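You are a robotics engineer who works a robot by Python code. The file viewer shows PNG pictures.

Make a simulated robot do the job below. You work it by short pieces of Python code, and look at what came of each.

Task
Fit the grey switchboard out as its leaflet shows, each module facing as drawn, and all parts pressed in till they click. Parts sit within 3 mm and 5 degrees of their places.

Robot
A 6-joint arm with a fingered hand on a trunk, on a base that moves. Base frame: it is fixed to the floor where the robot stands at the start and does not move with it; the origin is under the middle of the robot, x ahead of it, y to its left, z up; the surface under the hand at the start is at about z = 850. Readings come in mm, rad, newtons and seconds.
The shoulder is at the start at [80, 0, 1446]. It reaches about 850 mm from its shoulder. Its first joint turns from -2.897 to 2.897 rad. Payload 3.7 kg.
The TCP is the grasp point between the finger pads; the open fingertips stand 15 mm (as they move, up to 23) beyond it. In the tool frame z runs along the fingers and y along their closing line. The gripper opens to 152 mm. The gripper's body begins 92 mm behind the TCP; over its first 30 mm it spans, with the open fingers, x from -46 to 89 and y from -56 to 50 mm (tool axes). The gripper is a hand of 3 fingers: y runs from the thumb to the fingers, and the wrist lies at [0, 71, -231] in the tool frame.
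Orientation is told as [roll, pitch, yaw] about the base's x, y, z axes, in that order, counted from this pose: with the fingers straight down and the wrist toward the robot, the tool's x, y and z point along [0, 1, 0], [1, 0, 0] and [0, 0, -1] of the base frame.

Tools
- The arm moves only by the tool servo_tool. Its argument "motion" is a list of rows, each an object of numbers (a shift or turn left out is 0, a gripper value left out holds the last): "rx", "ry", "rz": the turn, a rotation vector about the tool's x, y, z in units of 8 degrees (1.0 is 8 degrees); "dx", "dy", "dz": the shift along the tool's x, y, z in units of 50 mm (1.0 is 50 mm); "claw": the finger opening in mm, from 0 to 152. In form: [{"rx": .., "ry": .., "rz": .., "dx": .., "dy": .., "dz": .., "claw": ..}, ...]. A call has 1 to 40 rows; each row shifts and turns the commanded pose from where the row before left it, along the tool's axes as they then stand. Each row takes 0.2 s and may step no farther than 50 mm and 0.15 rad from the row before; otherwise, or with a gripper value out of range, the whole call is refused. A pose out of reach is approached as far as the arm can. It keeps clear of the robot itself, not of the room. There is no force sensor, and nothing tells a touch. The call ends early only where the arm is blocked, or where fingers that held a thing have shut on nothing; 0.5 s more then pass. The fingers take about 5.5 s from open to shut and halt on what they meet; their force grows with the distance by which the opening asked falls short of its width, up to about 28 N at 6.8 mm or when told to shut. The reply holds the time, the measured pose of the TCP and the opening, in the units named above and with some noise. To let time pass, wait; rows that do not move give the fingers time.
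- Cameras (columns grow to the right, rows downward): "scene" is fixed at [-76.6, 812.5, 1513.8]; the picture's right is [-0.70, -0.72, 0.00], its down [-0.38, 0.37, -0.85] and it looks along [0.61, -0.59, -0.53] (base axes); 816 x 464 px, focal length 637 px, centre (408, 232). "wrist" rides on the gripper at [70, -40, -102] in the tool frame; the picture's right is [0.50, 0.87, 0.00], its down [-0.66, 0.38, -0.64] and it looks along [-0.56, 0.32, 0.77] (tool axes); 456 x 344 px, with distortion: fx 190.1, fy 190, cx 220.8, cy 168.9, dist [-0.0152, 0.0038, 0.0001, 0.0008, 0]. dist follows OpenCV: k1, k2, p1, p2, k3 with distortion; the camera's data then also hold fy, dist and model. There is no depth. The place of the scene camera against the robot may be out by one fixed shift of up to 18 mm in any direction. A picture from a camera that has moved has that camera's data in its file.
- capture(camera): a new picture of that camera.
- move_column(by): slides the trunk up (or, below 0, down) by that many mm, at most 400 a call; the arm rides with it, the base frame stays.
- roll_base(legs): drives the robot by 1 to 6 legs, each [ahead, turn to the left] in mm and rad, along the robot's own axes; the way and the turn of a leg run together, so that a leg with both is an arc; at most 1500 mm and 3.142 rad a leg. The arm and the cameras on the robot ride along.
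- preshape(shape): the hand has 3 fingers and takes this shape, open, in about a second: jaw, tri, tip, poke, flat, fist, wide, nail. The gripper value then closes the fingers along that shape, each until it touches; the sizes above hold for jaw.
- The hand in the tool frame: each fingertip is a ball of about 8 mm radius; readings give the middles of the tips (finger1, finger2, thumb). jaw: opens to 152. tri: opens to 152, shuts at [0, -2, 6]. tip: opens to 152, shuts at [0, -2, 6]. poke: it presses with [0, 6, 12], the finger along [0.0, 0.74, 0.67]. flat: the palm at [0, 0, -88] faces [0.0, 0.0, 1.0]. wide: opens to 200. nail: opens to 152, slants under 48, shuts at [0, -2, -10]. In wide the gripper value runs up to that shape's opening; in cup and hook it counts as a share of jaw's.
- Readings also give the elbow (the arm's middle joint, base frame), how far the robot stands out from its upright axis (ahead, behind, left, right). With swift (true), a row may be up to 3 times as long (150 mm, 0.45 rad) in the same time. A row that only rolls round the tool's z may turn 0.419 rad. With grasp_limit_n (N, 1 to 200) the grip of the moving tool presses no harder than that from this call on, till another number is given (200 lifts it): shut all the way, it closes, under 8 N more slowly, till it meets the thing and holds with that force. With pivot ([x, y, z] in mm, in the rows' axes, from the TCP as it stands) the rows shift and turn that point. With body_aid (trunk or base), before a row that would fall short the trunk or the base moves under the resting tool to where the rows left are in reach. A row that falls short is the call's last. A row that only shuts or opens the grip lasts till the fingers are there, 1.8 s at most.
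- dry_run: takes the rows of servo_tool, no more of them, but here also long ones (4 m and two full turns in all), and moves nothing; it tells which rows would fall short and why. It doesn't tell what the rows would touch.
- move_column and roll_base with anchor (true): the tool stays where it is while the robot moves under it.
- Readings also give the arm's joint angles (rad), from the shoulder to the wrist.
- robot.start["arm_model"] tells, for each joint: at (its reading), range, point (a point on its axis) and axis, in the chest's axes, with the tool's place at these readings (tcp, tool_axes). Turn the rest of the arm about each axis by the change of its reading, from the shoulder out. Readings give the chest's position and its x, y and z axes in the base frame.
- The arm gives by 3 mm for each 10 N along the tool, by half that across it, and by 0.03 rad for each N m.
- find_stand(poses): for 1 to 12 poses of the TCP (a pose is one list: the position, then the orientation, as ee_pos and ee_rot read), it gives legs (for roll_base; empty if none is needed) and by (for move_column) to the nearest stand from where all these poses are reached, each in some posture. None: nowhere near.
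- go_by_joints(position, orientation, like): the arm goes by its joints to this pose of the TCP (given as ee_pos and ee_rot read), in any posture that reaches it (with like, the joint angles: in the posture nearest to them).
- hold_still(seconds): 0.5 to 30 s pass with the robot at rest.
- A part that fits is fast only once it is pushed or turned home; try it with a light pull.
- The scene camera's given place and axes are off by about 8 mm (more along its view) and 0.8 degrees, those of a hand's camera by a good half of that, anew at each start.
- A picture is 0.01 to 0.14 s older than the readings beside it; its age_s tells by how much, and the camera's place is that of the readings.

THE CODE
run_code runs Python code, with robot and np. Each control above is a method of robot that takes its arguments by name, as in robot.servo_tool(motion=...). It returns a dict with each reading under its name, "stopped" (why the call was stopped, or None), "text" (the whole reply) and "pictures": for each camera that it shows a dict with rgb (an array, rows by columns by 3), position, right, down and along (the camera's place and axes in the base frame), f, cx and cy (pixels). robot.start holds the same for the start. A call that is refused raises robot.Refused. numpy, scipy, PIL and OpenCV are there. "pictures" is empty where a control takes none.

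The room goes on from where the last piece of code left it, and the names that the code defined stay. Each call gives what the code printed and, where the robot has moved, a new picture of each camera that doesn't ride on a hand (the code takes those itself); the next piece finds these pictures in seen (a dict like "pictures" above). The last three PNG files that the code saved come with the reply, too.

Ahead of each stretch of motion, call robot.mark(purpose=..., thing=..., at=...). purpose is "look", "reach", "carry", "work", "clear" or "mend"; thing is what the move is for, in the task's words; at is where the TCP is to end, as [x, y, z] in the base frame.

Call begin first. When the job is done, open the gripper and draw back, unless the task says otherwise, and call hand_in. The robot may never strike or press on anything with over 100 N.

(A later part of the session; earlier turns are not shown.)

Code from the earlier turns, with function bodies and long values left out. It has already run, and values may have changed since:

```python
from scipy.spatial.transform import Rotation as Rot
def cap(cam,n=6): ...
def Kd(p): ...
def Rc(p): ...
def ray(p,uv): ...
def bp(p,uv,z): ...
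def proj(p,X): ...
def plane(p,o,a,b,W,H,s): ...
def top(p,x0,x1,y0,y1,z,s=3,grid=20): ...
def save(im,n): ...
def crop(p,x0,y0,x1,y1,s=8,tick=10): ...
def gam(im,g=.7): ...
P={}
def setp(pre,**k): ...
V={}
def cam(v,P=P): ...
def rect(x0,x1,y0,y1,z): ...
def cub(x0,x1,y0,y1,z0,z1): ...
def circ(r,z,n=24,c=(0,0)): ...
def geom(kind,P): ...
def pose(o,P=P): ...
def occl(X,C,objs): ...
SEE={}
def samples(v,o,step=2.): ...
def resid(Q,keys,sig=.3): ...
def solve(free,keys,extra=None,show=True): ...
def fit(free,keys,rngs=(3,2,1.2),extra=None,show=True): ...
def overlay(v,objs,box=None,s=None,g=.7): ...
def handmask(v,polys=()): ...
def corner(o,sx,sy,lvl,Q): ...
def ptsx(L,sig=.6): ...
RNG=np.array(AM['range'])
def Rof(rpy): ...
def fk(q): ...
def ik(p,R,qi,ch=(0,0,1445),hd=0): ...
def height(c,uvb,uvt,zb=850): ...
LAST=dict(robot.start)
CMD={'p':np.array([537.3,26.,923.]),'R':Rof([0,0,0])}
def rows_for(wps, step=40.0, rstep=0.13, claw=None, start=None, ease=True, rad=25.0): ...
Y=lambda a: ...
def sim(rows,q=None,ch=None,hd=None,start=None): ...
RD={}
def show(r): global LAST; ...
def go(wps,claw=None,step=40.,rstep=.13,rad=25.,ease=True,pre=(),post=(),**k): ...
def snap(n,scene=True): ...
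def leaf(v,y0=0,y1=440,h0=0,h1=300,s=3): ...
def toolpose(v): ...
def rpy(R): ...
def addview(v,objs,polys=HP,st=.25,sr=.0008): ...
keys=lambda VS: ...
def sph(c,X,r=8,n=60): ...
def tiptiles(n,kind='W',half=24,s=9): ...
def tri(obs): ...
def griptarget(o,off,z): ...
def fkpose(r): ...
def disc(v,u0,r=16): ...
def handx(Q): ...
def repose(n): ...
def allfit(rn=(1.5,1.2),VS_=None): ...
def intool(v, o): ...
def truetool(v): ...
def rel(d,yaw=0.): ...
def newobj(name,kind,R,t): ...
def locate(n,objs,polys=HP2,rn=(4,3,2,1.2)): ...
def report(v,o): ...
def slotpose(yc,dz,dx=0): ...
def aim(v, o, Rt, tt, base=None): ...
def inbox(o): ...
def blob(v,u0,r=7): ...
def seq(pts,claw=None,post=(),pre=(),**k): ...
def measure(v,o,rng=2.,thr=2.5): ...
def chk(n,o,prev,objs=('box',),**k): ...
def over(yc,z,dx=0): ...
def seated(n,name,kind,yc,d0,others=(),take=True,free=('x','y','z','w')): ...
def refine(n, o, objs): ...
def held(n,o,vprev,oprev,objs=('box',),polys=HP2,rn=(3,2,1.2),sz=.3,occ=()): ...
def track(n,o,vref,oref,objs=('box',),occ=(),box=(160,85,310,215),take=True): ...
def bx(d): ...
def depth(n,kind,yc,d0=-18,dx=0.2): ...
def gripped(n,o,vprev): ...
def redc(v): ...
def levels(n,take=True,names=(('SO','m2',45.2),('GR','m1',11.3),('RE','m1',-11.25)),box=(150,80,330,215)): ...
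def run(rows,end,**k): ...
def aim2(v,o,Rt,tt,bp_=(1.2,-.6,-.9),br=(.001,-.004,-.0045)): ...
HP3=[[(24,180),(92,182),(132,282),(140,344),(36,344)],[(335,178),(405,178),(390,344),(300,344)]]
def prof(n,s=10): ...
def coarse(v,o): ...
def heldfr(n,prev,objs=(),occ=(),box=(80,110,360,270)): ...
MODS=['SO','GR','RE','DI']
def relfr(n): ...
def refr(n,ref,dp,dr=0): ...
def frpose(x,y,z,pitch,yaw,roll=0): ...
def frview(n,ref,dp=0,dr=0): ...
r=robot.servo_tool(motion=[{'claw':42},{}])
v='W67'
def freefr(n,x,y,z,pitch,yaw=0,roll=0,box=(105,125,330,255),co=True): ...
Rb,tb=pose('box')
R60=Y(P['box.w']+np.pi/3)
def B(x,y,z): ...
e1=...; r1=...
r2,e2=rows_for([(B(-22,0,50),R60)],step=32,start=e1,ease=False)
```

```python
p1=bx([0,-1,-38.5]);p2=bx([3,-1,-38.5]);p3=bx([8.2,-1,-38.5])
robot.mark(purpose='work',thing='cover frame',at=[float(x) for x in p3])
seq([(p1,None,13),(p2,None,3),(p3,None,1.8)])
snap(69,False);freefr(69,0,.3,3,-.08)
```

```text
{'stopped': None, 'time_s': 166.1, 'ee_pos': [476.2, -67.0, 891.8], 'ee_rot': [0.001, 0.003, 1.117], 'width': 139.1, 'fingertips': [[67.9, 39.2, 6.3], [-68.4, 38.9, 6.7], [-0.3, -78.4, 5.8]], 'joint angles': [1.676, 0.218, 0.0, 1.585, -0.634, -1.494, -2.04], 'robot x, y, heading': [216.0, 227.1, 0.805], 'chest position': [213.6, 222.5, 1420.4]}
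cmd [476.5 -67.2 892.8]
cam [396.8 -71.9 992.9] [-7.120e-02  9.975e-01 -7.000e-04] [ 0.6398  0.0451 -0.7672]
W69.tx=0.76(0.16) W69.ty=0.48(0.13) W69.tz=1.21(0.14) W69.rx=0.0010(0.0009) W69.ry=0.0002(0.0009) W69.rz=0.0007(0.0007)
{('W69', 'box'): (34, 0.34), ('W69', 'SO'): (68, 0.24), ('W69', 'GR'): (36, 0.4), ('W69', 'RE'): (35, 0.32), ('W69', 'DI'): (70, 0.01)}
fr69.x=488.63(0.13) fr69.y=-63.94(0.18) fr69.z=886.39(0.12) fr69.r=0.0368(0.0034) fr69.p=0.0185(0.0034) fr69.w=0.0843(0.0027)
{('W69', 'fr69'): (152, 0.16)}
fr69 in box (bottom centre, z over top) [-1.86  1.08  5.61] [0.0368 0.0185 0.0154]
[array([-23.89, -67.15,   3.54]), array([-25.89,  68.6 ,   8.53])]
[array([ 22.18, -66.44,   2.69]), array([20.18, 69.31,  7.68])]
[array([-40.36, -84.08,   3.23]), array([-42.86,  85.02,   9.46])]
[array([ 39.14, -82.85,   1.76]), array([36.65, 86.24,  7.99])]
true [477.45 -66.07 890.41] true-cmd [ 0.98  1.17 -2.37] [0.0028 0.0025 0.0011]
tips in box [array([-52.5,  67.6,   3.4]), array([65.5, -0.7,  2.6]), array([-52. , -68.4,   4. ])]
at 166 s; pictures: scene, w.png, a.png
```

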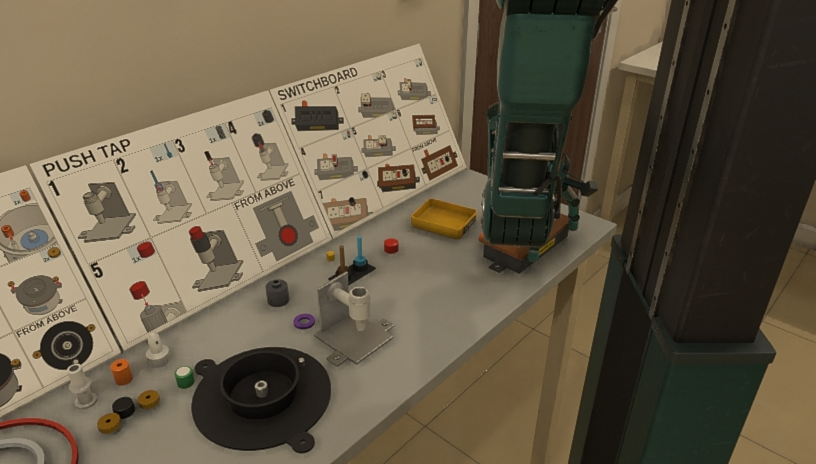

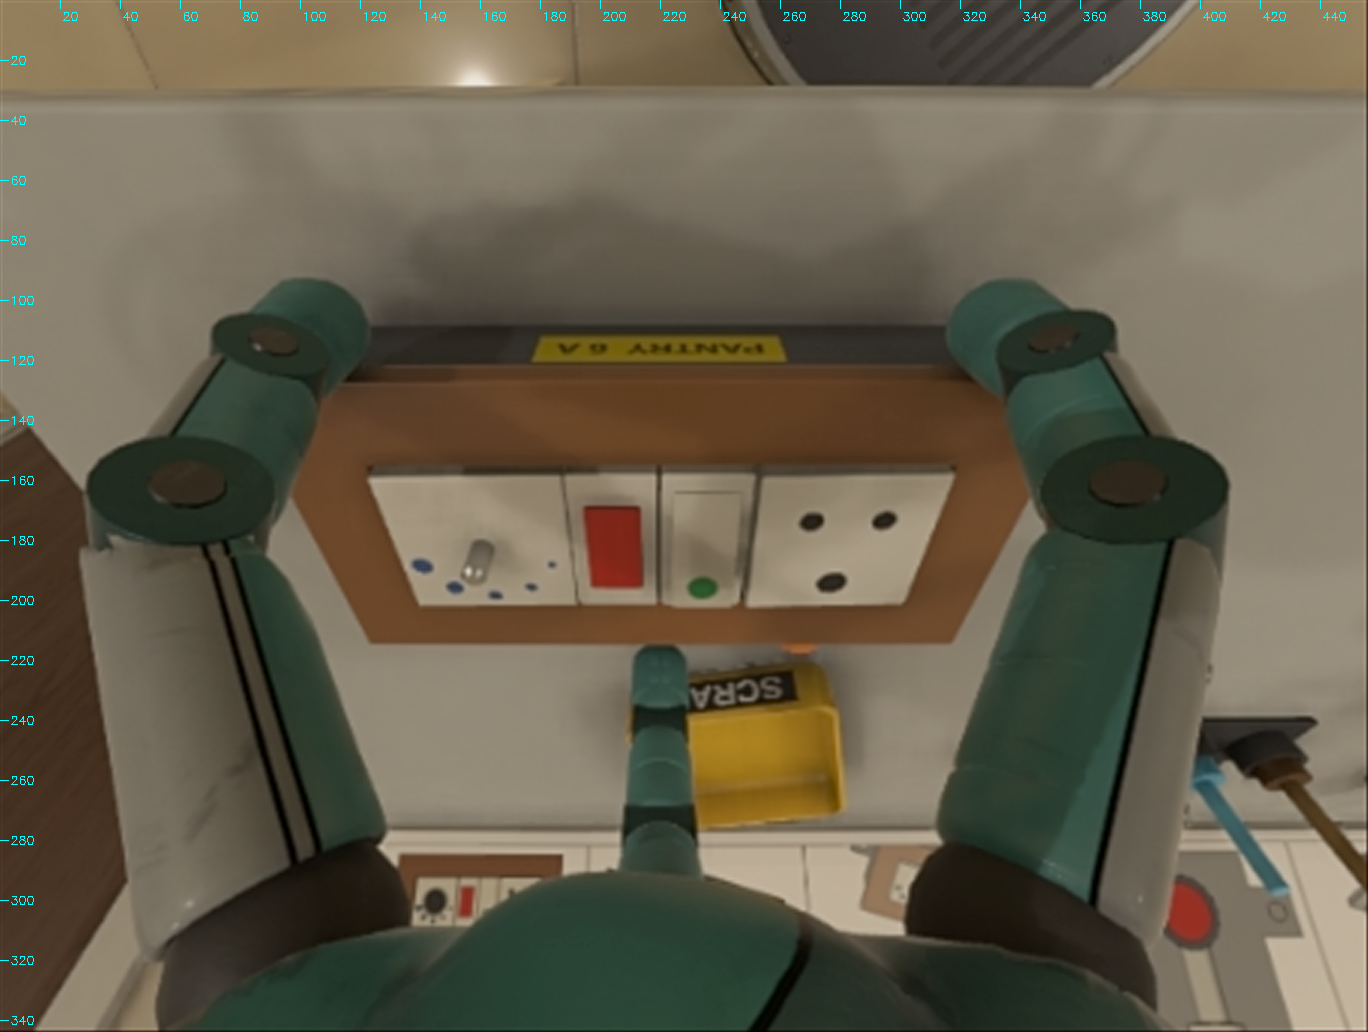

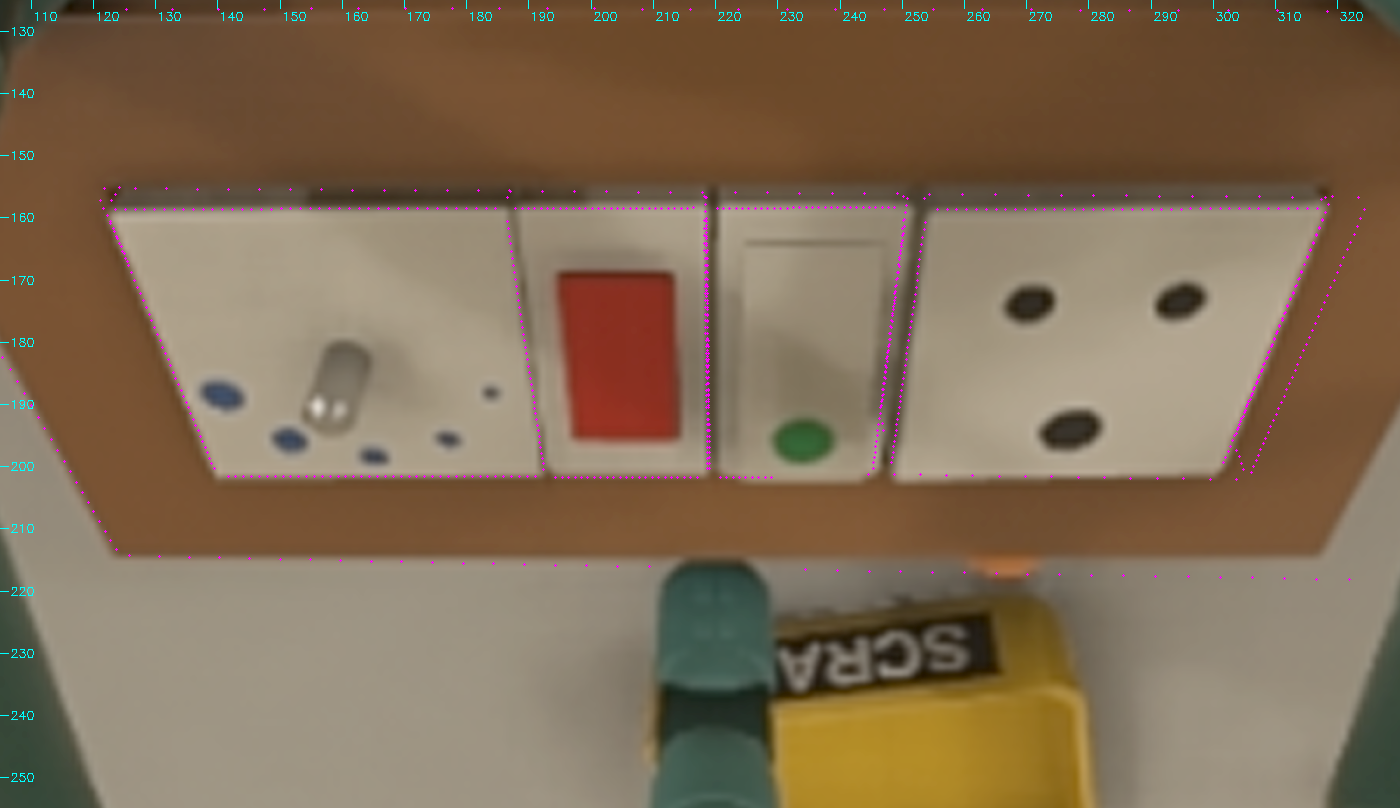

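```python
freefr(69,.3,.2,1.5,0,co=False,box=(90,100,350,230))
```

```text
W69.tx=0.78(0.15) W69.ty=0.49(0.13) W69.tz=1.21(0.12) W69.rx=0.0011(0.0009) W69.ry=0.0001(0.0009) W69.rz=0.0005(0.0006)
{('W69', 'box'): (34, 0.36), ('W69', 'SO'): (97, 0.14), ('W69', 'GR'): (40, 0.65), ('W69', 'RE'): (47, 0.29), ('W69', 'DI'): (80, 0.02)}
fr69.x=491.67(0.12) fr69.y=-64.79(0.25) fr69.z=881.60(0.11) fr69.r=0.0020(0.0030) fr69.p=-0.0008(0.0023) fr69.w=0.0687(0.0027)
{('W69', 'fr69'): (149, 0.05)}
fr69 in box (bottom centre, z over top) [1.11 0.02 0.82] [ 0.002  -0.0008 -0.0002]
[array([-21.94, -67.9 ,   0.66]), array([-21.92,  67.95,   0.94])]
[array([ 24.14, -67.91,   0.7 ]), array([24.16, 67.95,  0.97])]
[array([-38.66, -84.58,   0.61]), array([-38.64,  84.64,   0.96])]
[array([ 40.86, -84.6 ,   0.68]), array([40.89, 84.63,  1.02])]
true [477.44 -66.06 890.42] true-cmd [ 0.98  1.17 -2.37] [0.0028 0.0027 0.0013]
tips in box [array([-52.5,  67.6,   3.4]), array([65.5, -0.7,  2.6]), array([-52. , -68.4,   4. ])]
at 166 s; pictures: a.png
```

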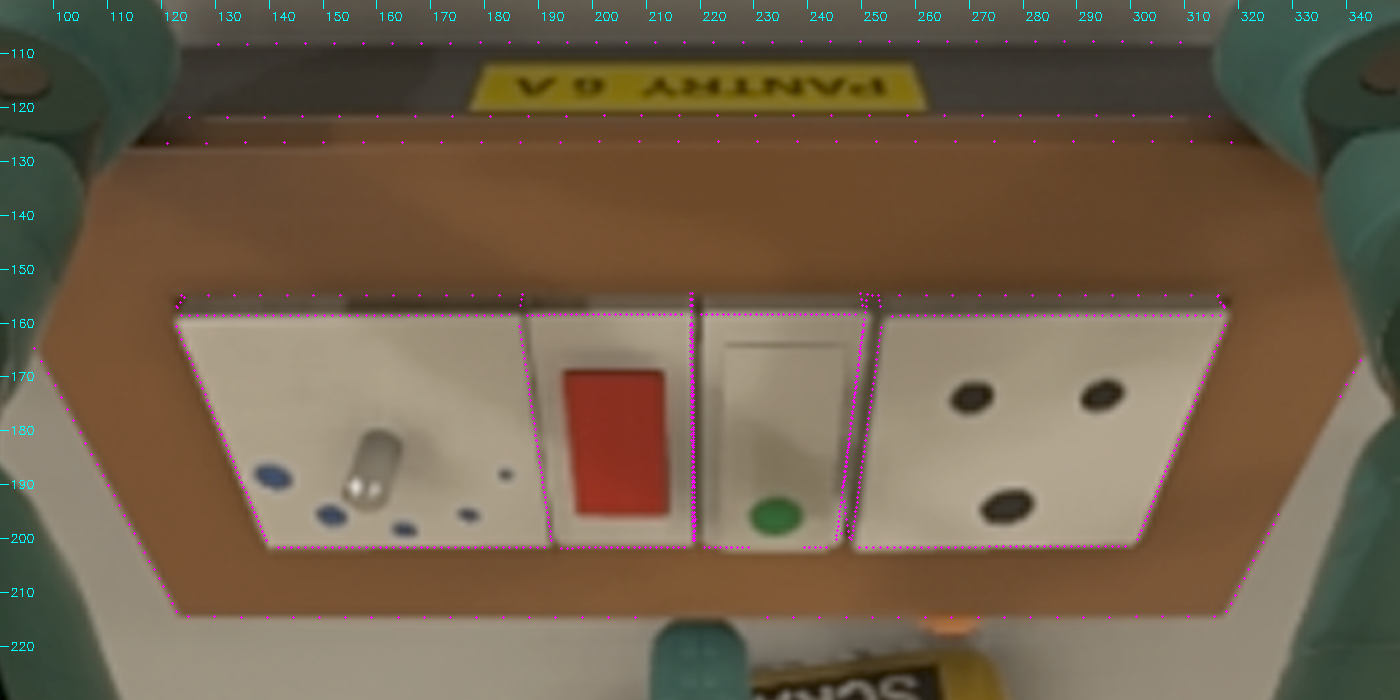

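```python
p,R=truetool('W69');c=Rb.T@(p-tb);print(c)
dx=-10.6-c[0];dy=-c[1]
p0=bx([-2,0,4]);p1=bx([-2,0,16]);p2=bx([dx,dy,23]);p3=bx([dx,dy,14]);p4=bx([dx,dy,1.5])
robot.mark(purpose='reach',thing='cover frame',at=[float(x) for x in p3])
seq([(p0,None,8),(p1,None,14),(p2,None,14,74)],post=[{'claw':74}])
print(LAST['fingertips'])
robot.mark(purpose='work',thing='cover frame',at=[float(x) for x in p4])
seq([(p3,None,5),(p4,None,2.6)],post=[{}])
snap(70,False);freefr(70,.8,.1,.4,0,co=False,box=(90,100,350,230))
```

```text
[-13.17305481  -0.26924462  40.55295404]
{'stopped': None, 'time_s': 167.4, 'ee_pos': [478.0, -65.7, 917.5], 'ee_rot': [0.003, 0.003, 1.117], 'width': 103.6, 'fingertips': [[47.3, 27.7, 5.7], [-46.2, 27.3, 6.3], [0.7, -62.2, 5.8]], 'joint angles': [1.67, 0.232, 0.0, 1.658, -0.632, -1.567, -2.089], 'robot x, y, heading': [216.0, 227.1, 0.805], 'chest position': [213.6, 222.4, 1420.4]}
cmd [479.  -66.8 915.8]
[[47.3, 27.7, 5.7], [-46.2, 27.3, 6.3], [0.7, -62.2, 5.8]]
{'stopped': None, 'time_s': 169.5, 'ee_pos': [480.6, -68.7, 904.8], 'ee_rot': [-0.009, 0.002, 1.119], 'width': 72.8, 'fingertips': [[36.5, 21.2, 5.7], [-36.5, 21.7, 6.1], [-0.1, -44.8, 6.4]], 'joint angles': [1.672, 0.234, 0.0, 1.611, -0.628, -1.522, -2.059], 'robot x, y, heading': [216.0, 227.1, 0.805], 'chest position': [212.7, 225.0, 1421.2]}
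cmd [479.  -66.8 894.3]
cam [ 399.3  -74.9 1006.1] [-0.0743  0.9972 -0.0059] [ 0.6475  0.0437 -0.7608]
W70.tx=0.07(0.16) W70.ty=-0.65(0.16) W70.tz=0.02(0.17) W70.rx=0.0008(0.0009) W70.ry=0.0004(0.0009) W70.rz=0.0004(0.0008)
{('W70', 'box'): (49, 0.12), ('W70', 'SO'): (63, 0.33), ('W70', 'GR'): (45, 0.26), ('W70', 'RE'): (50, 0.34), ('W70', 'DI'): (33, 0.13)}
fr70.x=490.91(0.08) fr70.y=-65.93(0.17) fr70.z=881.17(0.09) fr70.r=0.0004(0.0028) fr70.p=-0.0016(0.0019) fr70.w=0.0686(0.0017)
{('W70', 'fr70'): (154, 0.1)}
fr70 in box (bottom centre, z over top) [ 0.27 -1.06  0.39] [ 0.0004 -0.0016 -0.0002]
[array([-22.78, -68.98,   0.33]), array([-22.76,  66.87,   0.39])]
[array([ 23.3 , -68.99,   0.4 ]), array([23.33, 66.86,  0.46])]
[array([-39.5 , -85.67,   0.29]), array([-39.47,  83.56,   0.37])]
[array([ 40.02, -85.68,   0.42]), array([40.05, 83.55,  0.49])]
true [480.59 -68.78 904.44] true-cmd [ 1.58 -2.   10.15] [-0.0085  0.0019  0.0047]
tips in box [array([-31.4,  33.3,  17.6]), array([32.3, -2.5, 17.8]), array([-32.3, -42.2,  17.3])]
at 169 s; pictures: scene, w.png, a.png
```

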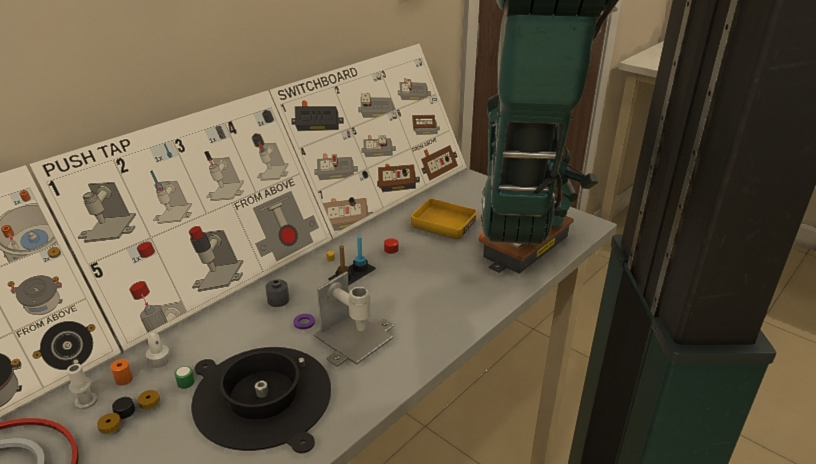

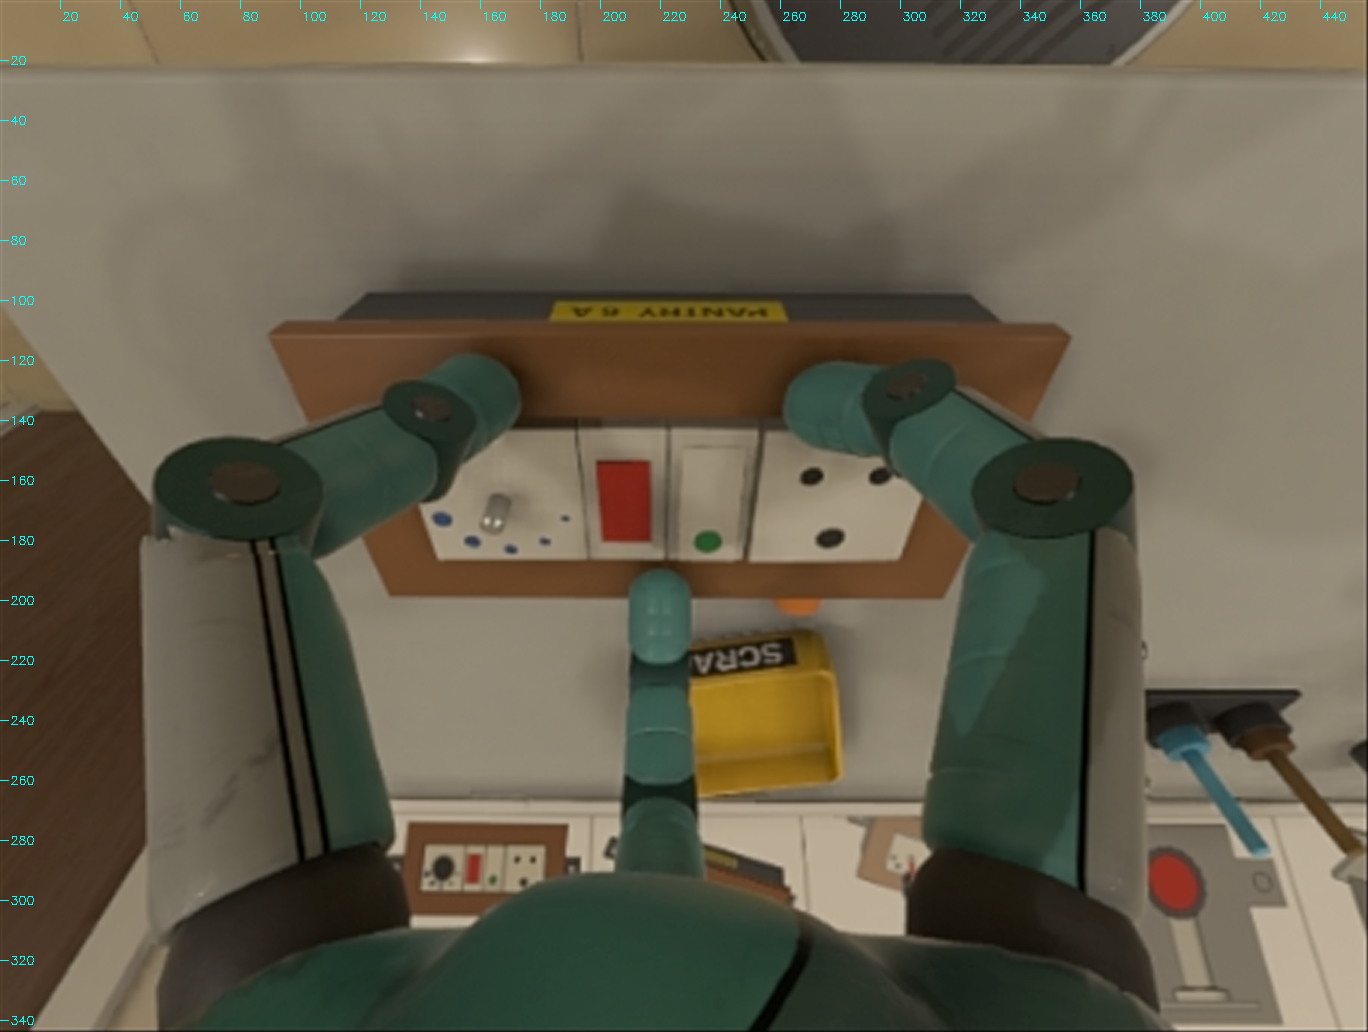

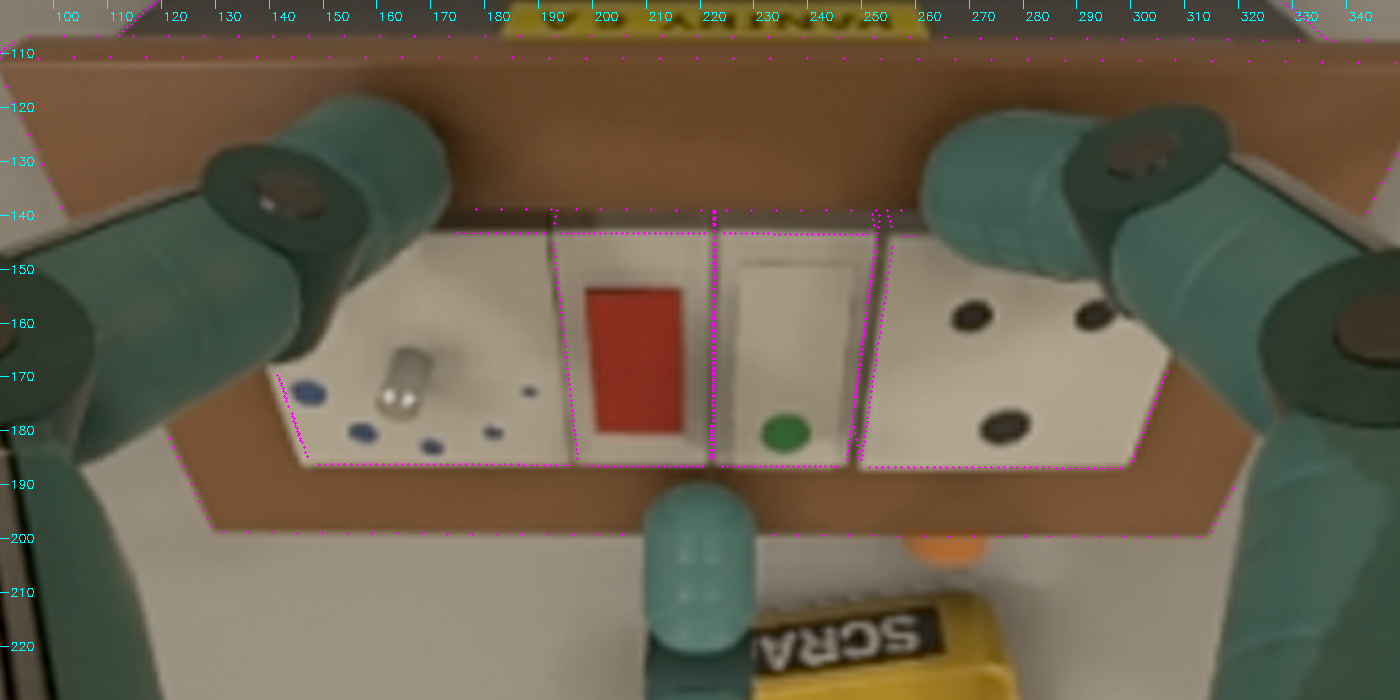

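```python
base=CMD['p']-Rb@np.array([dx,dy,1.5])   # pose of view 69
def Q(x,y,z): return base+Rb@np.array([x-c[0],y-c[1],z-9.6])
robot.mark(purpose='reach',thing='cover frame',at=[float(x) for x in Q(-17.4,0,8.5)])
seq([(Q(-10.6,0,23),None,6),(Q(-12,0,31),None,9),(Q(-17.4,0,31),None,9,138)],post=[{'claw':138},{},{}])
print(LAST['fingertips'])
```

```text
{'stopped': None, 'time_s': 171.3, 'ee_pos': [472.6, -67.1, 914.3], 'ee_rot': [0.001, 0.002, 1.118], 'width': 138.2, 'fingertips': [[66.7, 38.5, 6.2], [-67.0, 39.5, 6.8], [0.6, -76.8, 6.9]], 'joint angles': [1.682, 0.222, 0.0, 1.669, -0.628, -1.559, -2.098], 'robot x, y, heading': [216.0, 227.1, 0.805], 'chest position': [213.7, 222.7, 1421.8]}
cmd [472.2 -67.3 914.2]
[[66.7, 38.5, 6.2], [-67.0, 39.5, 6.8], [0.6, -76.8, 6.9]]
at 171 s; pictures: scene
```

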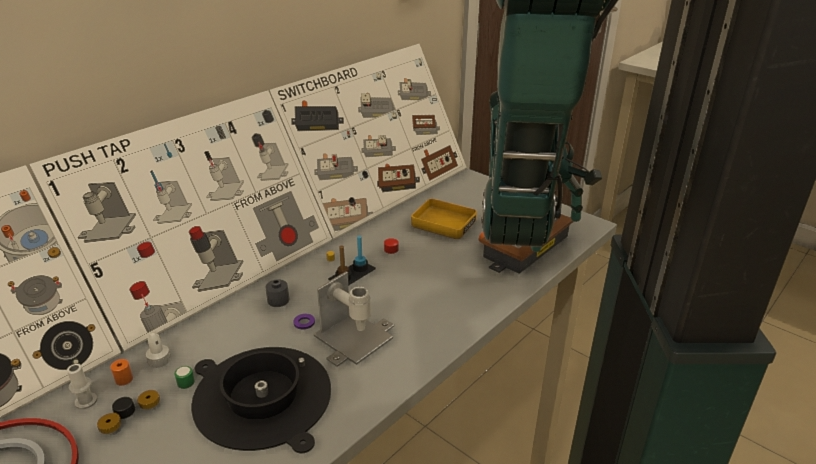

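```python
snap(71,False);freefr(71,.3,-1,.4,0,co=False,box=(90,90,350,220))
```

```text
cam [ 392.7  -72.2 1016.8] [-7.140e-02  9.975e-01 -9.000e-04] [ 0.6397  0.0451 -0.7673]
W71.tx=0.05(0.18) W71.ty=-0.30(0.16) W71.tz=0.30(0.23) W71.rx=0.0014(0.0009) W71.ry=-0.0000(0.0010) W71.rz=0.0005(0.0008)
{('W71', 'box'): (39, 0.11), ('W71', 'SO'): (97, 0.27), ('W71', 'GR'): (36, 0.38), ('W71', 'RE'): (35, 0.17), ('W71', 'DI'): (51, 0.08)}
fr71.x=490.77(0.11) fr71.y=-66.39(0.19) fr71.z=882.05(0.12) fr71.r=0.0083(0.0031) fr71.p=0.0029(0.0025) fr71.w=0.0767(0.0025)
{('W71', 'fr71'): (220, 0.12)}
fr71 in box (bottom centre, z over top) [ 0.11 -1.51  1.26] [0.0083 0.0029 0.0079]
[array([-22.4 , -69.62,   0.77]), array([-23.47,  66.23,   1.89])]
[array([ 23.68, -69.26,   0.63]), array([22.61, 66.59,  1.76])]
[array([-38.99, -86.44,   0.68]), array([-40.32,  82.78,   2.08])]
[array([ 40.54, -85.81,   0.45]), array([39.2 , 83.41,  1.85])]
true [472.99 -66.95 914.33] true-cmd [0.77 0.31 0.15] [0.0024 0.0025 0.0028]
tips in box [array([-56.4,  65.7,  27.4]), array([60.1,  0.1, 26.5]), array([-56.4, -67.2,  26.8])]
at 171 s; pictures: w.png, a.png
```

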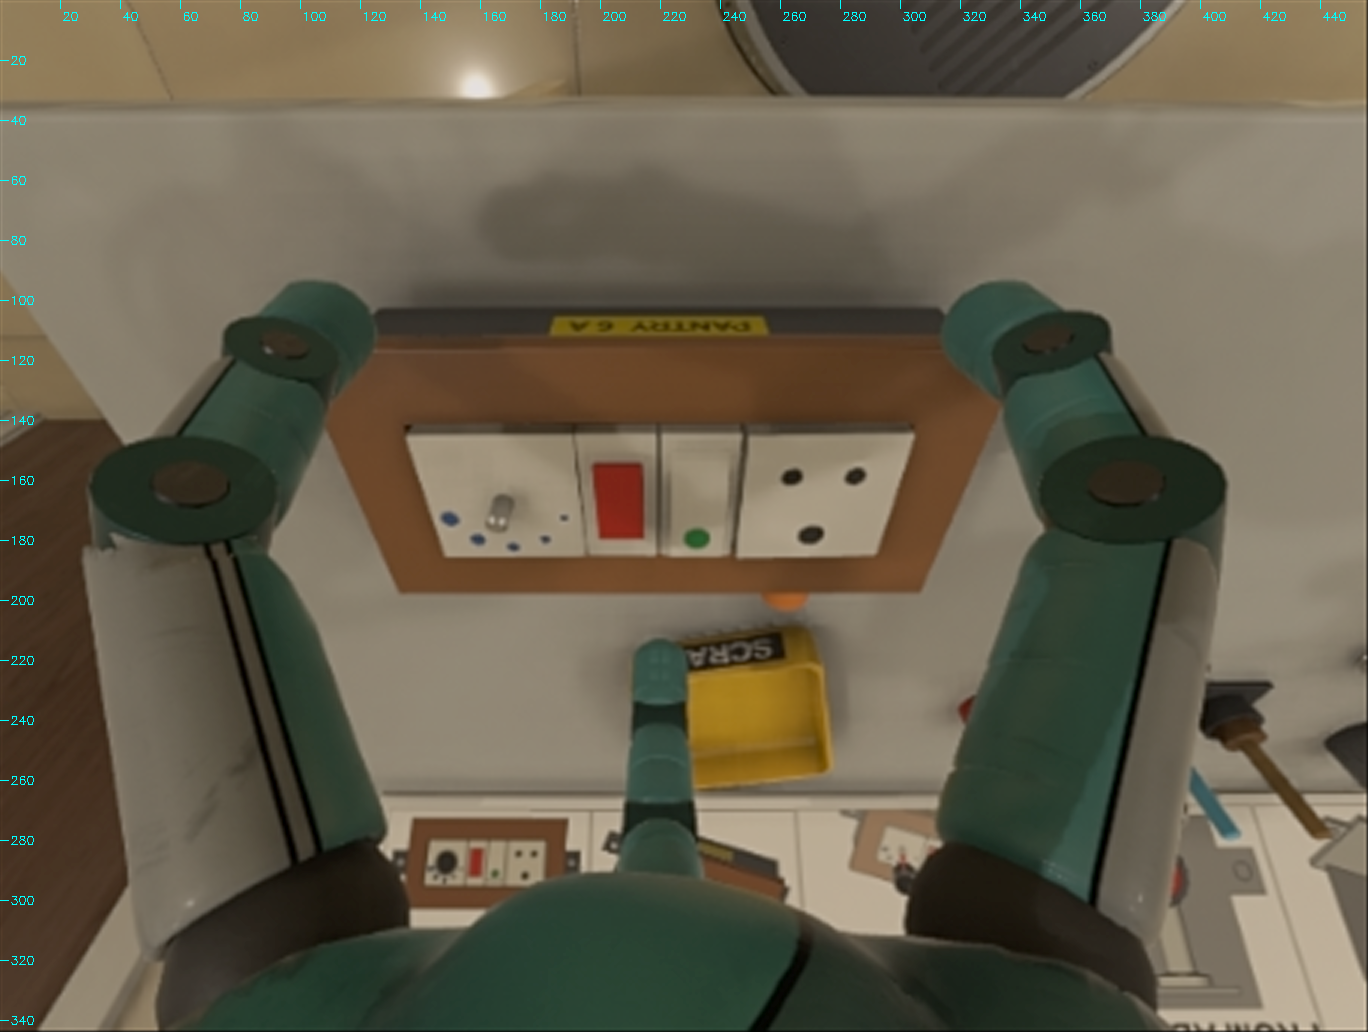

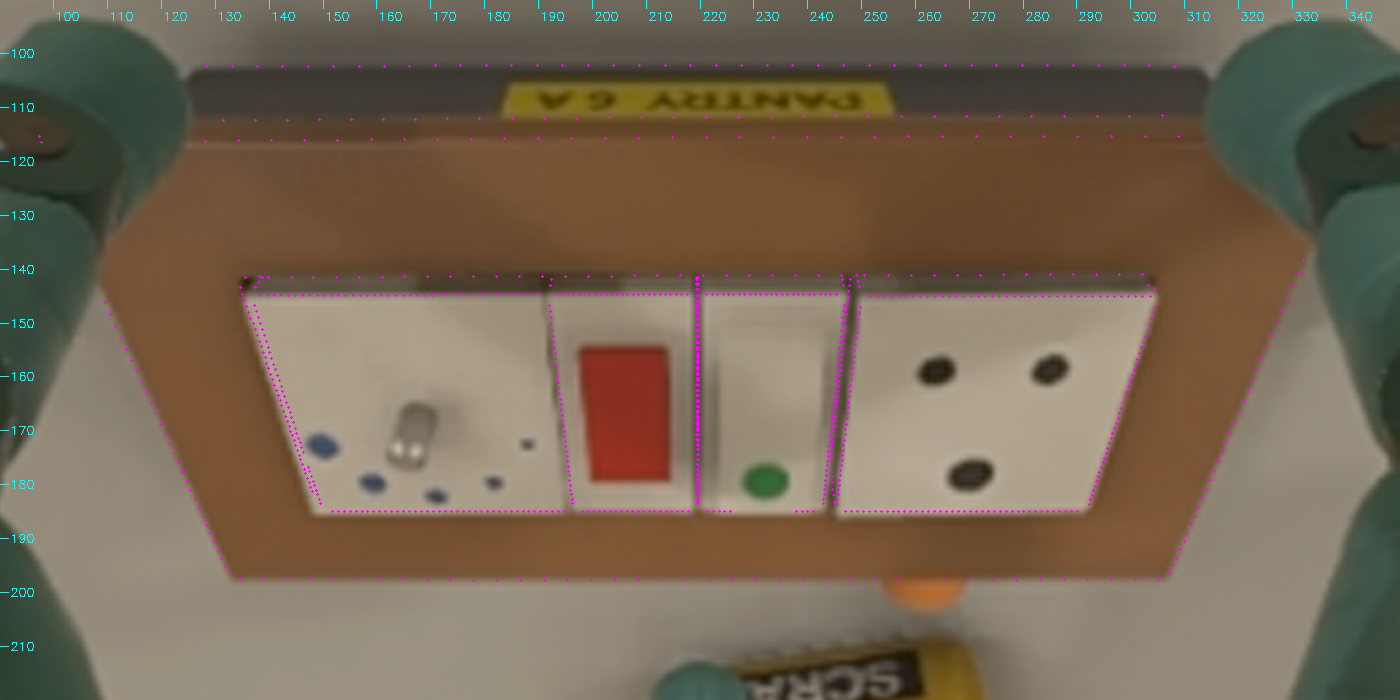

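```python
p1=bx([-.4,0,-24.5])
seq([(p1,None,9)],post=[{'claw':112},{},{}],grasp_limit_n=12)
snap(72,False);freefr(72,.3,-.6,.4,0,co=False,box=(90,100,350,230))
p2=bx([0,0,4.5]);robot.mark(purpose='work',thing='cover frame',at=[float(x) for x in p2])
seq([(p2,None,1.6)],post=[{}])
snap(73,False);freefr(73,.3,-.6,1,0,co=False,box=(90,100,350,230))
```

```text
{'stopped': None, 'time_s': 173.5, 'ee_pos': [470.9, -67.5, 889.5], 'ee_rot': [0.004, 0.002, 1.12], 'width': 118.0, 'fingertips': [[54.2, 32.2, 6.5], [-60.0, 35.7, 6.4], [-0.1, -63.9, 8.2]], 'joint angles': [1.684, 0.208, 0.0, 1.59, -0.63, -1.484, -2.047], 'robot x, y, heading': [216.0, 227.1, 0.805], 'chest position': [213.5, 223.1, 1421.8]}
cmd [471.8 -67.3 889.7]
cam [391.1 -72.9 991.5] [-7.190e-02  9.974e-01 -1.000e-04] [ 0.6399  0.046  -0.7671]
W72.tx=0.37(0.16) W72.ty=-0.02(0.13) W72.tz=0.70(0.16) W72.rx=0.0012(0.0009) W72.ry=0.0004(0.0009) W72.rz=0.0012(0.0007)
{('W72', 'box'): (26, 0.09), ('W72', 'SO'): (99, 0.25), ('W72', 'GR'): (49, 0.43), ('W72', 'RE'): (47, 0.11), ('W72', 'DI'): (57, 0.11)}
fr72.x=491.04(0.14) fr72.y=-66.51(0.32) fr72.z=881.43(0.13) fr72.r=0.0089(0.0034) fr72.p=-0.0065(0.0026) fr72.w=0.0769(0.0037)
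{('W72', 'fr72'): (153, 0.1)}
fr72 in box (bottom centre, z over top) [ 0.37 -1.65  0.65] [ 0.0089 -0.0065  0.0081]
[array([-22.12, -69.76,  -0.11]), array([-23.23,  66.09,   1.1 ])]
[array([ 23.96, -69.38,   0.19]), array([22.85, 66.46,  1.4 ])]
[array([-38.7 , -86.58,  -0.36]), array([-40.09,  82.64,   1.14])]
[array([ 40.82, -85.93,   0.16]), array([39.44, 83.28,  1.66])]
true [471.78 -66.48 888.93] true-cmd [-0.05  0.81 -0.75] [0.0043 0.0014 0.0037]
tips in box [array([-49.9,  54.6,   1.8]), array([50.9,  0.9,  1.4]), array([-50.5, -55.8,   0. ])]
{'stopped': None, 'time_s': 174.4, 'ee_pos': [470.7, -66.9, 890.3], 'ee_rot': [0.008, 0.004, 1.12], 'width': 117.1, 'fingertips': [[53.7, 31.0, 7.3], [-60.9, 34.6, 6.1], [-0.1, -63.9, 8.2]], 'joint angles': [1.684, 0.208, 0.0, 1.595, -0.632, -1.489, -2.051], 'robot x, y, heading': [216.0, 227.1, 0.805], 'chest position': [213.5, 221.7, 1420.9]}
cmd [471.8 -67.3 894.2]
cam [392.1 -71.2 994.2] [-0.0731  0.9973  0.0014] [ 0.6357  0.0477 -0.7705]
W73.tx=0.01(0.16) W73.ty=0.02(0.13) W73.tz=0.54(0.17) W73.rx=0.0011(0.0009) W73.ry=0.0000(0.0010) W73.rz=0.0008(0.0007)
{('W73', 'box'): (26, 0.12), ('W73', 'SO'): (101, 0.21), ('W73', 'GR'): (46, 0.2), ('W73', 'RE'): (45, 0.19), ('W73', 'DI'): (59, 0.01)}
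fr73.x=490.91(0.15) fr73.y=-66.43(0.33) fr73.z=881.71(0.14) fr73.r=0.0064(0.0035) fr73.p=-0.0045(0.0029) fr73.w=0.0755(0.0040)
{('W73', 'fr73'): (146, 0.09)}
fr73 in box (bottom centre, z over top) [ 0.24 -1.56  0.93] [ 0.0064 -0.0045  0.0067]
[array([-22.35, -69.64,   0.38]), array([-23.26,  66.21,   1.26])]
[array([ 23.74, -69.33,   0.59]), array([22.82, 66.52,  1.47])]
[array([-38.95, -86.44,   0.2 ]), array([-40.1 ,  82.78,   1.29])]
[array([ 40.57, -85.91,   0.56]), array([39.43, 83.31,  1.65])]
true [471.42 -66.55 890.15] true-cmd [-0.41  0.73 -4.04] [0.0079 0.0034 0.004 ]
tips in box [array([-50.5,  53.2,   2.4]), array([50.8, -0.5,  2.7]), array([-50.9, -55.9,   1.4])]
at 174 s; pictures: scene, w.png, a.png
```

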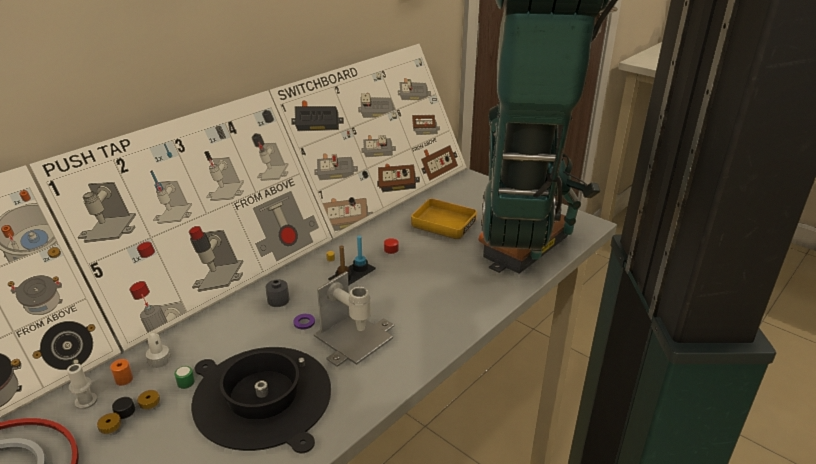

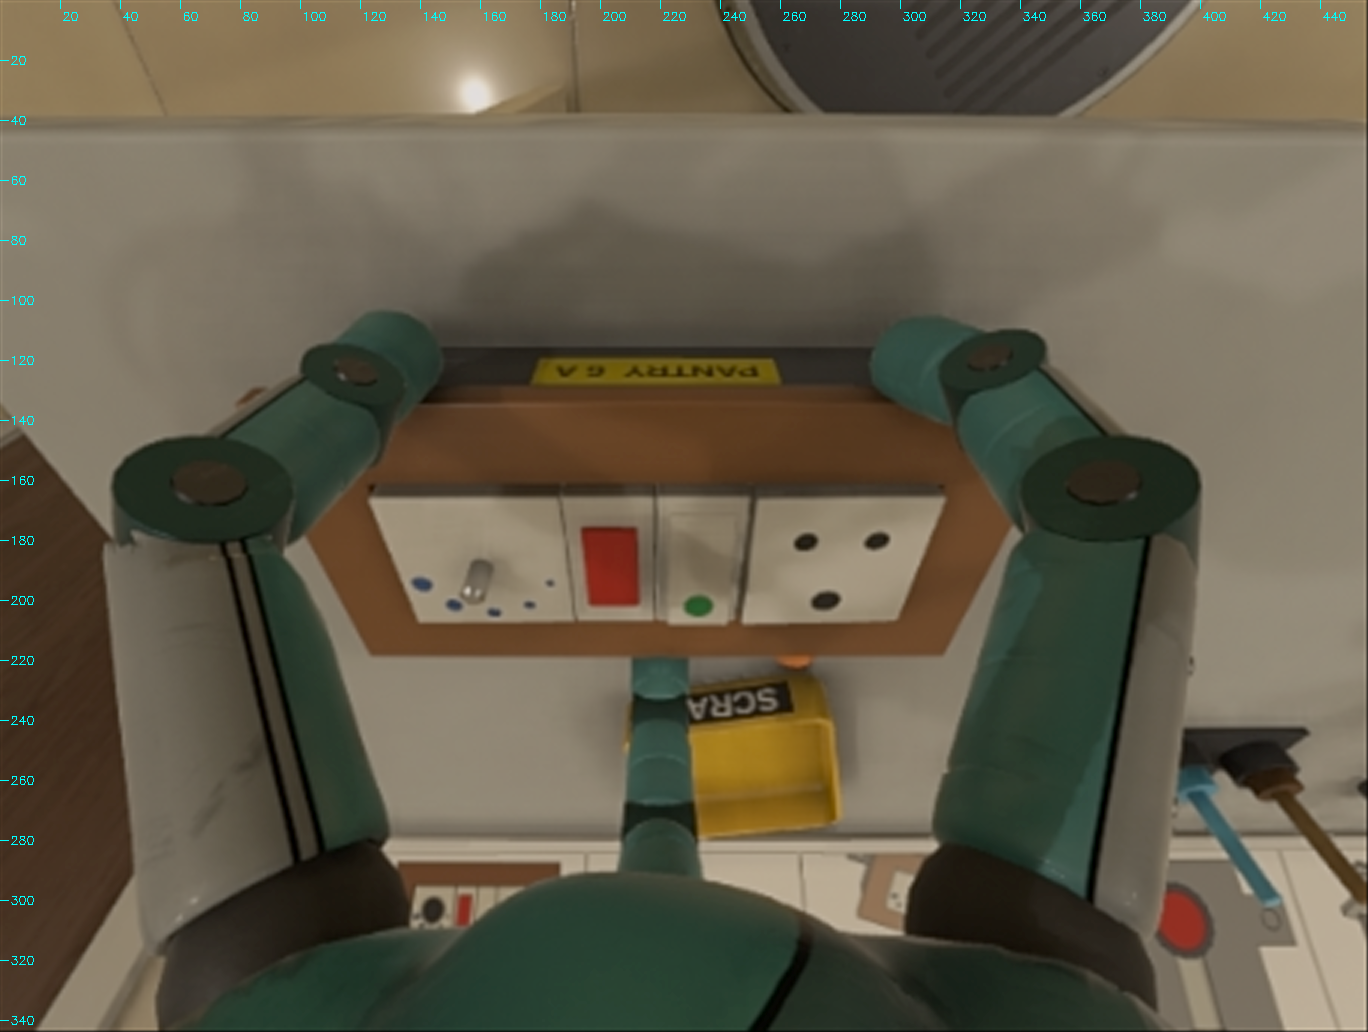

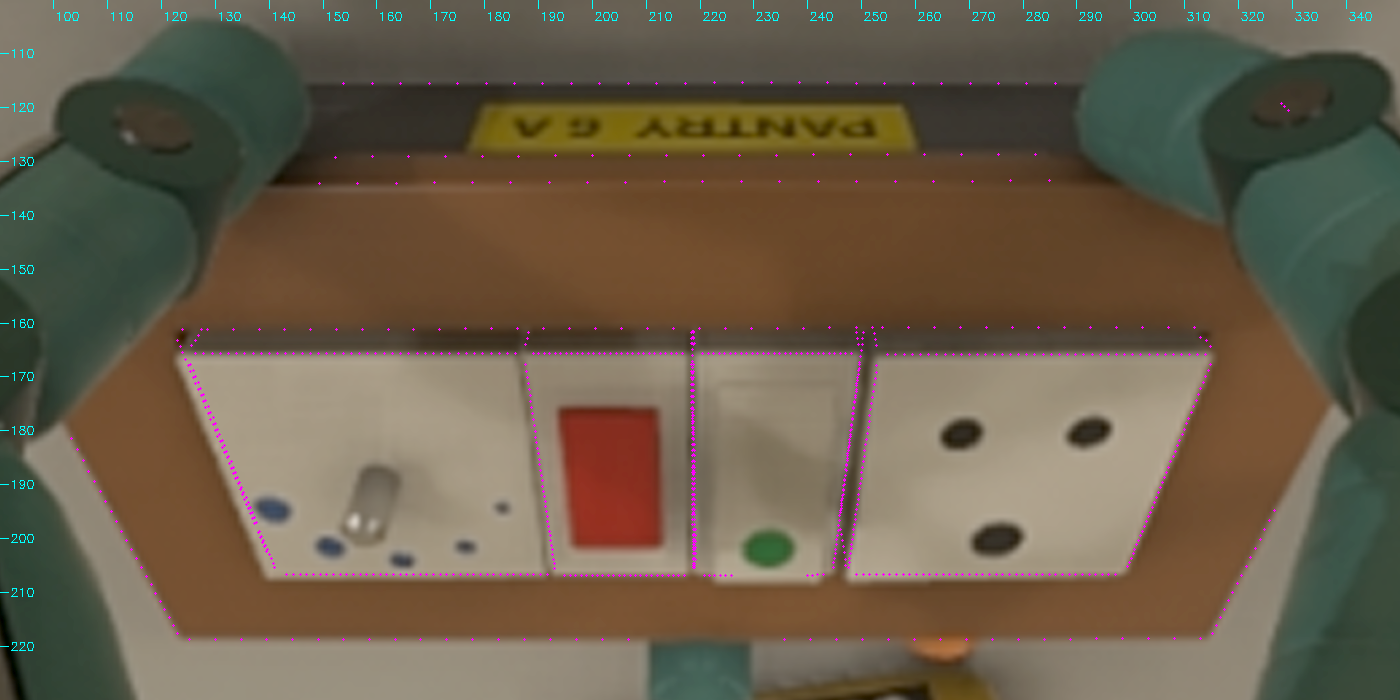

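```python
s=V['S63'];save(gam(crop(s,55,340,215,450,8,10),.7),'s.png')
```

```text
at 174 s; pictures: s.png
```

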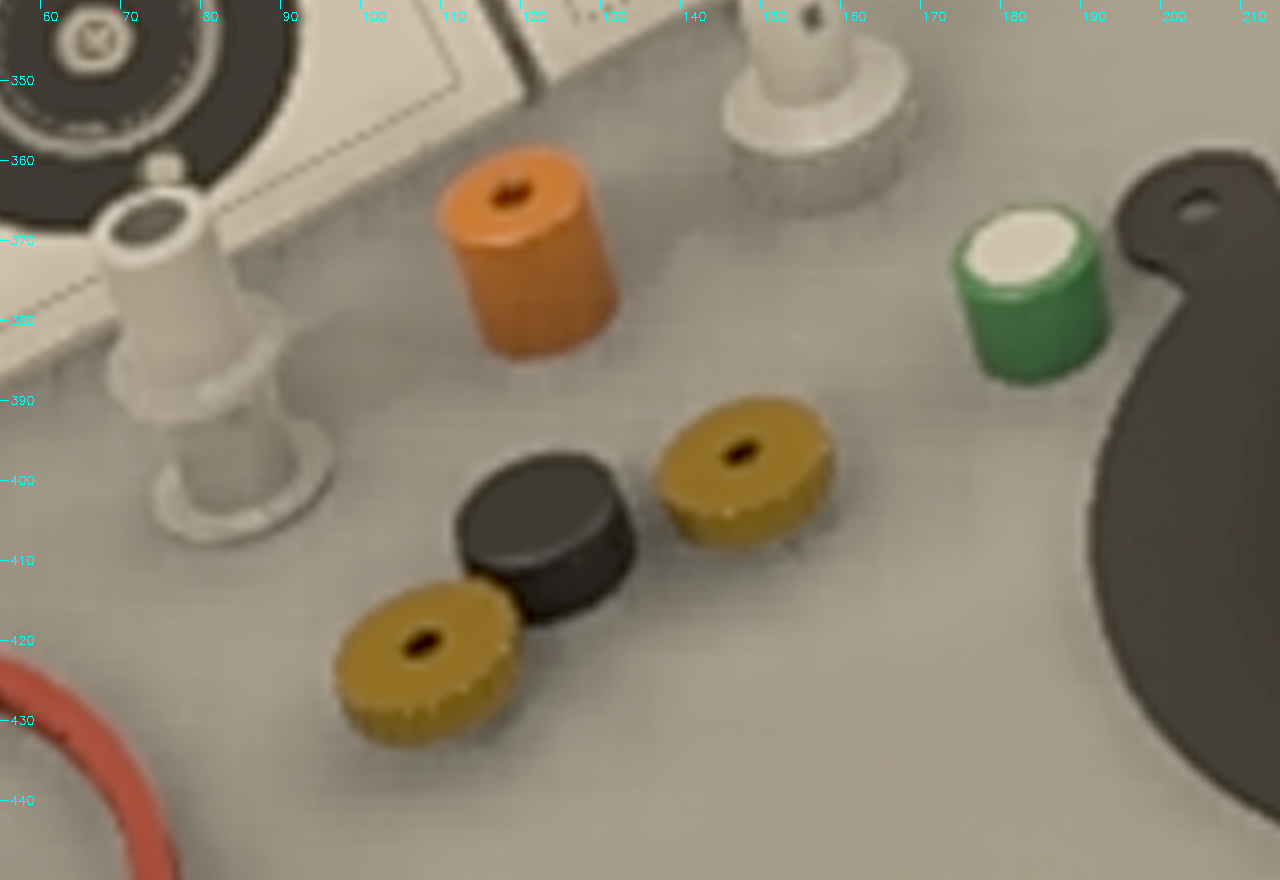

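```python
print([v for v in V if v[0]=='S'])
cs=cam('S63')
for nm,uv in dict(knob=(122.2,403.3),nutA=(147.8,396.6),nutB=(107.8,420.3),orange=(119,364.3),white=(73.7,367.6),green=(182.7,370.8)).items():
    print(nm,[bp(cs,uv,z).round(1) for z in(860,864,868)])
print(height(cs,(85.3,399.8),(73.7,367.6)),height(cs,(123.2,378),(119,364.3)),height(cs,(124.5,411),(122.2,403.3)))
for dz in(0,-40,-80,-120):
    ch=np.array(LAST['chest position'])+[0,0,dz]
    print(dz,[(yw,[round(ik([619,655,z],Y(np.radians(yw)),[0,1,0,1.2,0,-1.5,-2],ch,.805)[1]) for z in(930,845)]) for yw in(100,115,127,140,160)])
print(LAST['joint angles'],RNG)
print(robot.find_stand(poses=[[619,655,845,0,0,2.22],[619,655,930,0,0,2.22]]))
```

```text
['S0', 'S1', 'S2', 'S3', 'S4', 'S5', 'S6', 'S16', 'S17', 'S24', 'S35', 'S46', 'S48', 'S49', 'S50', 'S51', 'S52', 'S53', 'S54', 'S55', 'S56', 'S57', 'S58', 'S59', 'S60', 'S63']
knob [array([623.9, 654.2, 860. ]), array([619.6, 655.2, 864. ]), array([615.3, 656.1, 868. ])]
nutA [array([611.6, 624.1, 860. ]), array([607.3, 625.2, 864. ]), array([603.1, 626.3, 868. ])]
nutB [array([608.2, 680.2, 860. ]), array([603.9, 680.9, 864. ]), array([599.7, 681.7, 868. ])]
orange [array([700.2, 625.9, 860. ]), array([695.4, 627. , 864. ]), array([690.6, 628.1, 868. ])]
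white [array([738.6, 675.4, 860. ]), array([733.6, 676.2, 864. ]), array([728.6, 677. , 868. ])]
green [array([624.2, 566.3, 860. ]), array([619.8, 567.7, 864. ]), array([615.5, 569.2, 868. ])]
(array([676., 686., 850.]), array([676., 685., 910.])) (array([681., 631., 850.]), array([681., 630., 876.])) (array([619., 656., 850.]), array([619., 655., 865.]))
0 [(100, [7, 40]), (115, [0, 30]), (127, [0, 21]), (140, [0, 10]), (160, [0, 0])]
-40 [(100, [0, 24]), (115, [0, 13]), (127, [0, 4]), (140, [0, 0]), (160, [0, 0])]
-80 [(100, [12, 9]), (115, [7, 0]), (127, [0, 0]), (140, [0, 0]), (160, [0, 0])]
-120 [(100, [24, 0]), (115, [26, 0]), (127, [12, 0]), (140, [0, 0]), (160, [0, 0])]
[1.684, 0.208, 0.0, 1.595, -0.632, -1.489, -2.051] [[-2.86234  2.86234]
 [-1.15192  2.16421]
 [ 0.       0.     ]
 [ 0.03491  2.56563]
 [-2.86234  2.86234]
 [-2.00713  0.95993]
 [-3.00197  3.00197]]
{'stopped': None, 'text': 'legs: [[0.0, 0.321], [237.2, 0.0], [0.0, -0.321]]\nby: 0.0', 'legs': [[0.0, 0.321], [237.2, 0.0], [0.0, -0.321]], 'by': 0.0, 'pictures': {}}
at 174 s; pictures: scene
```

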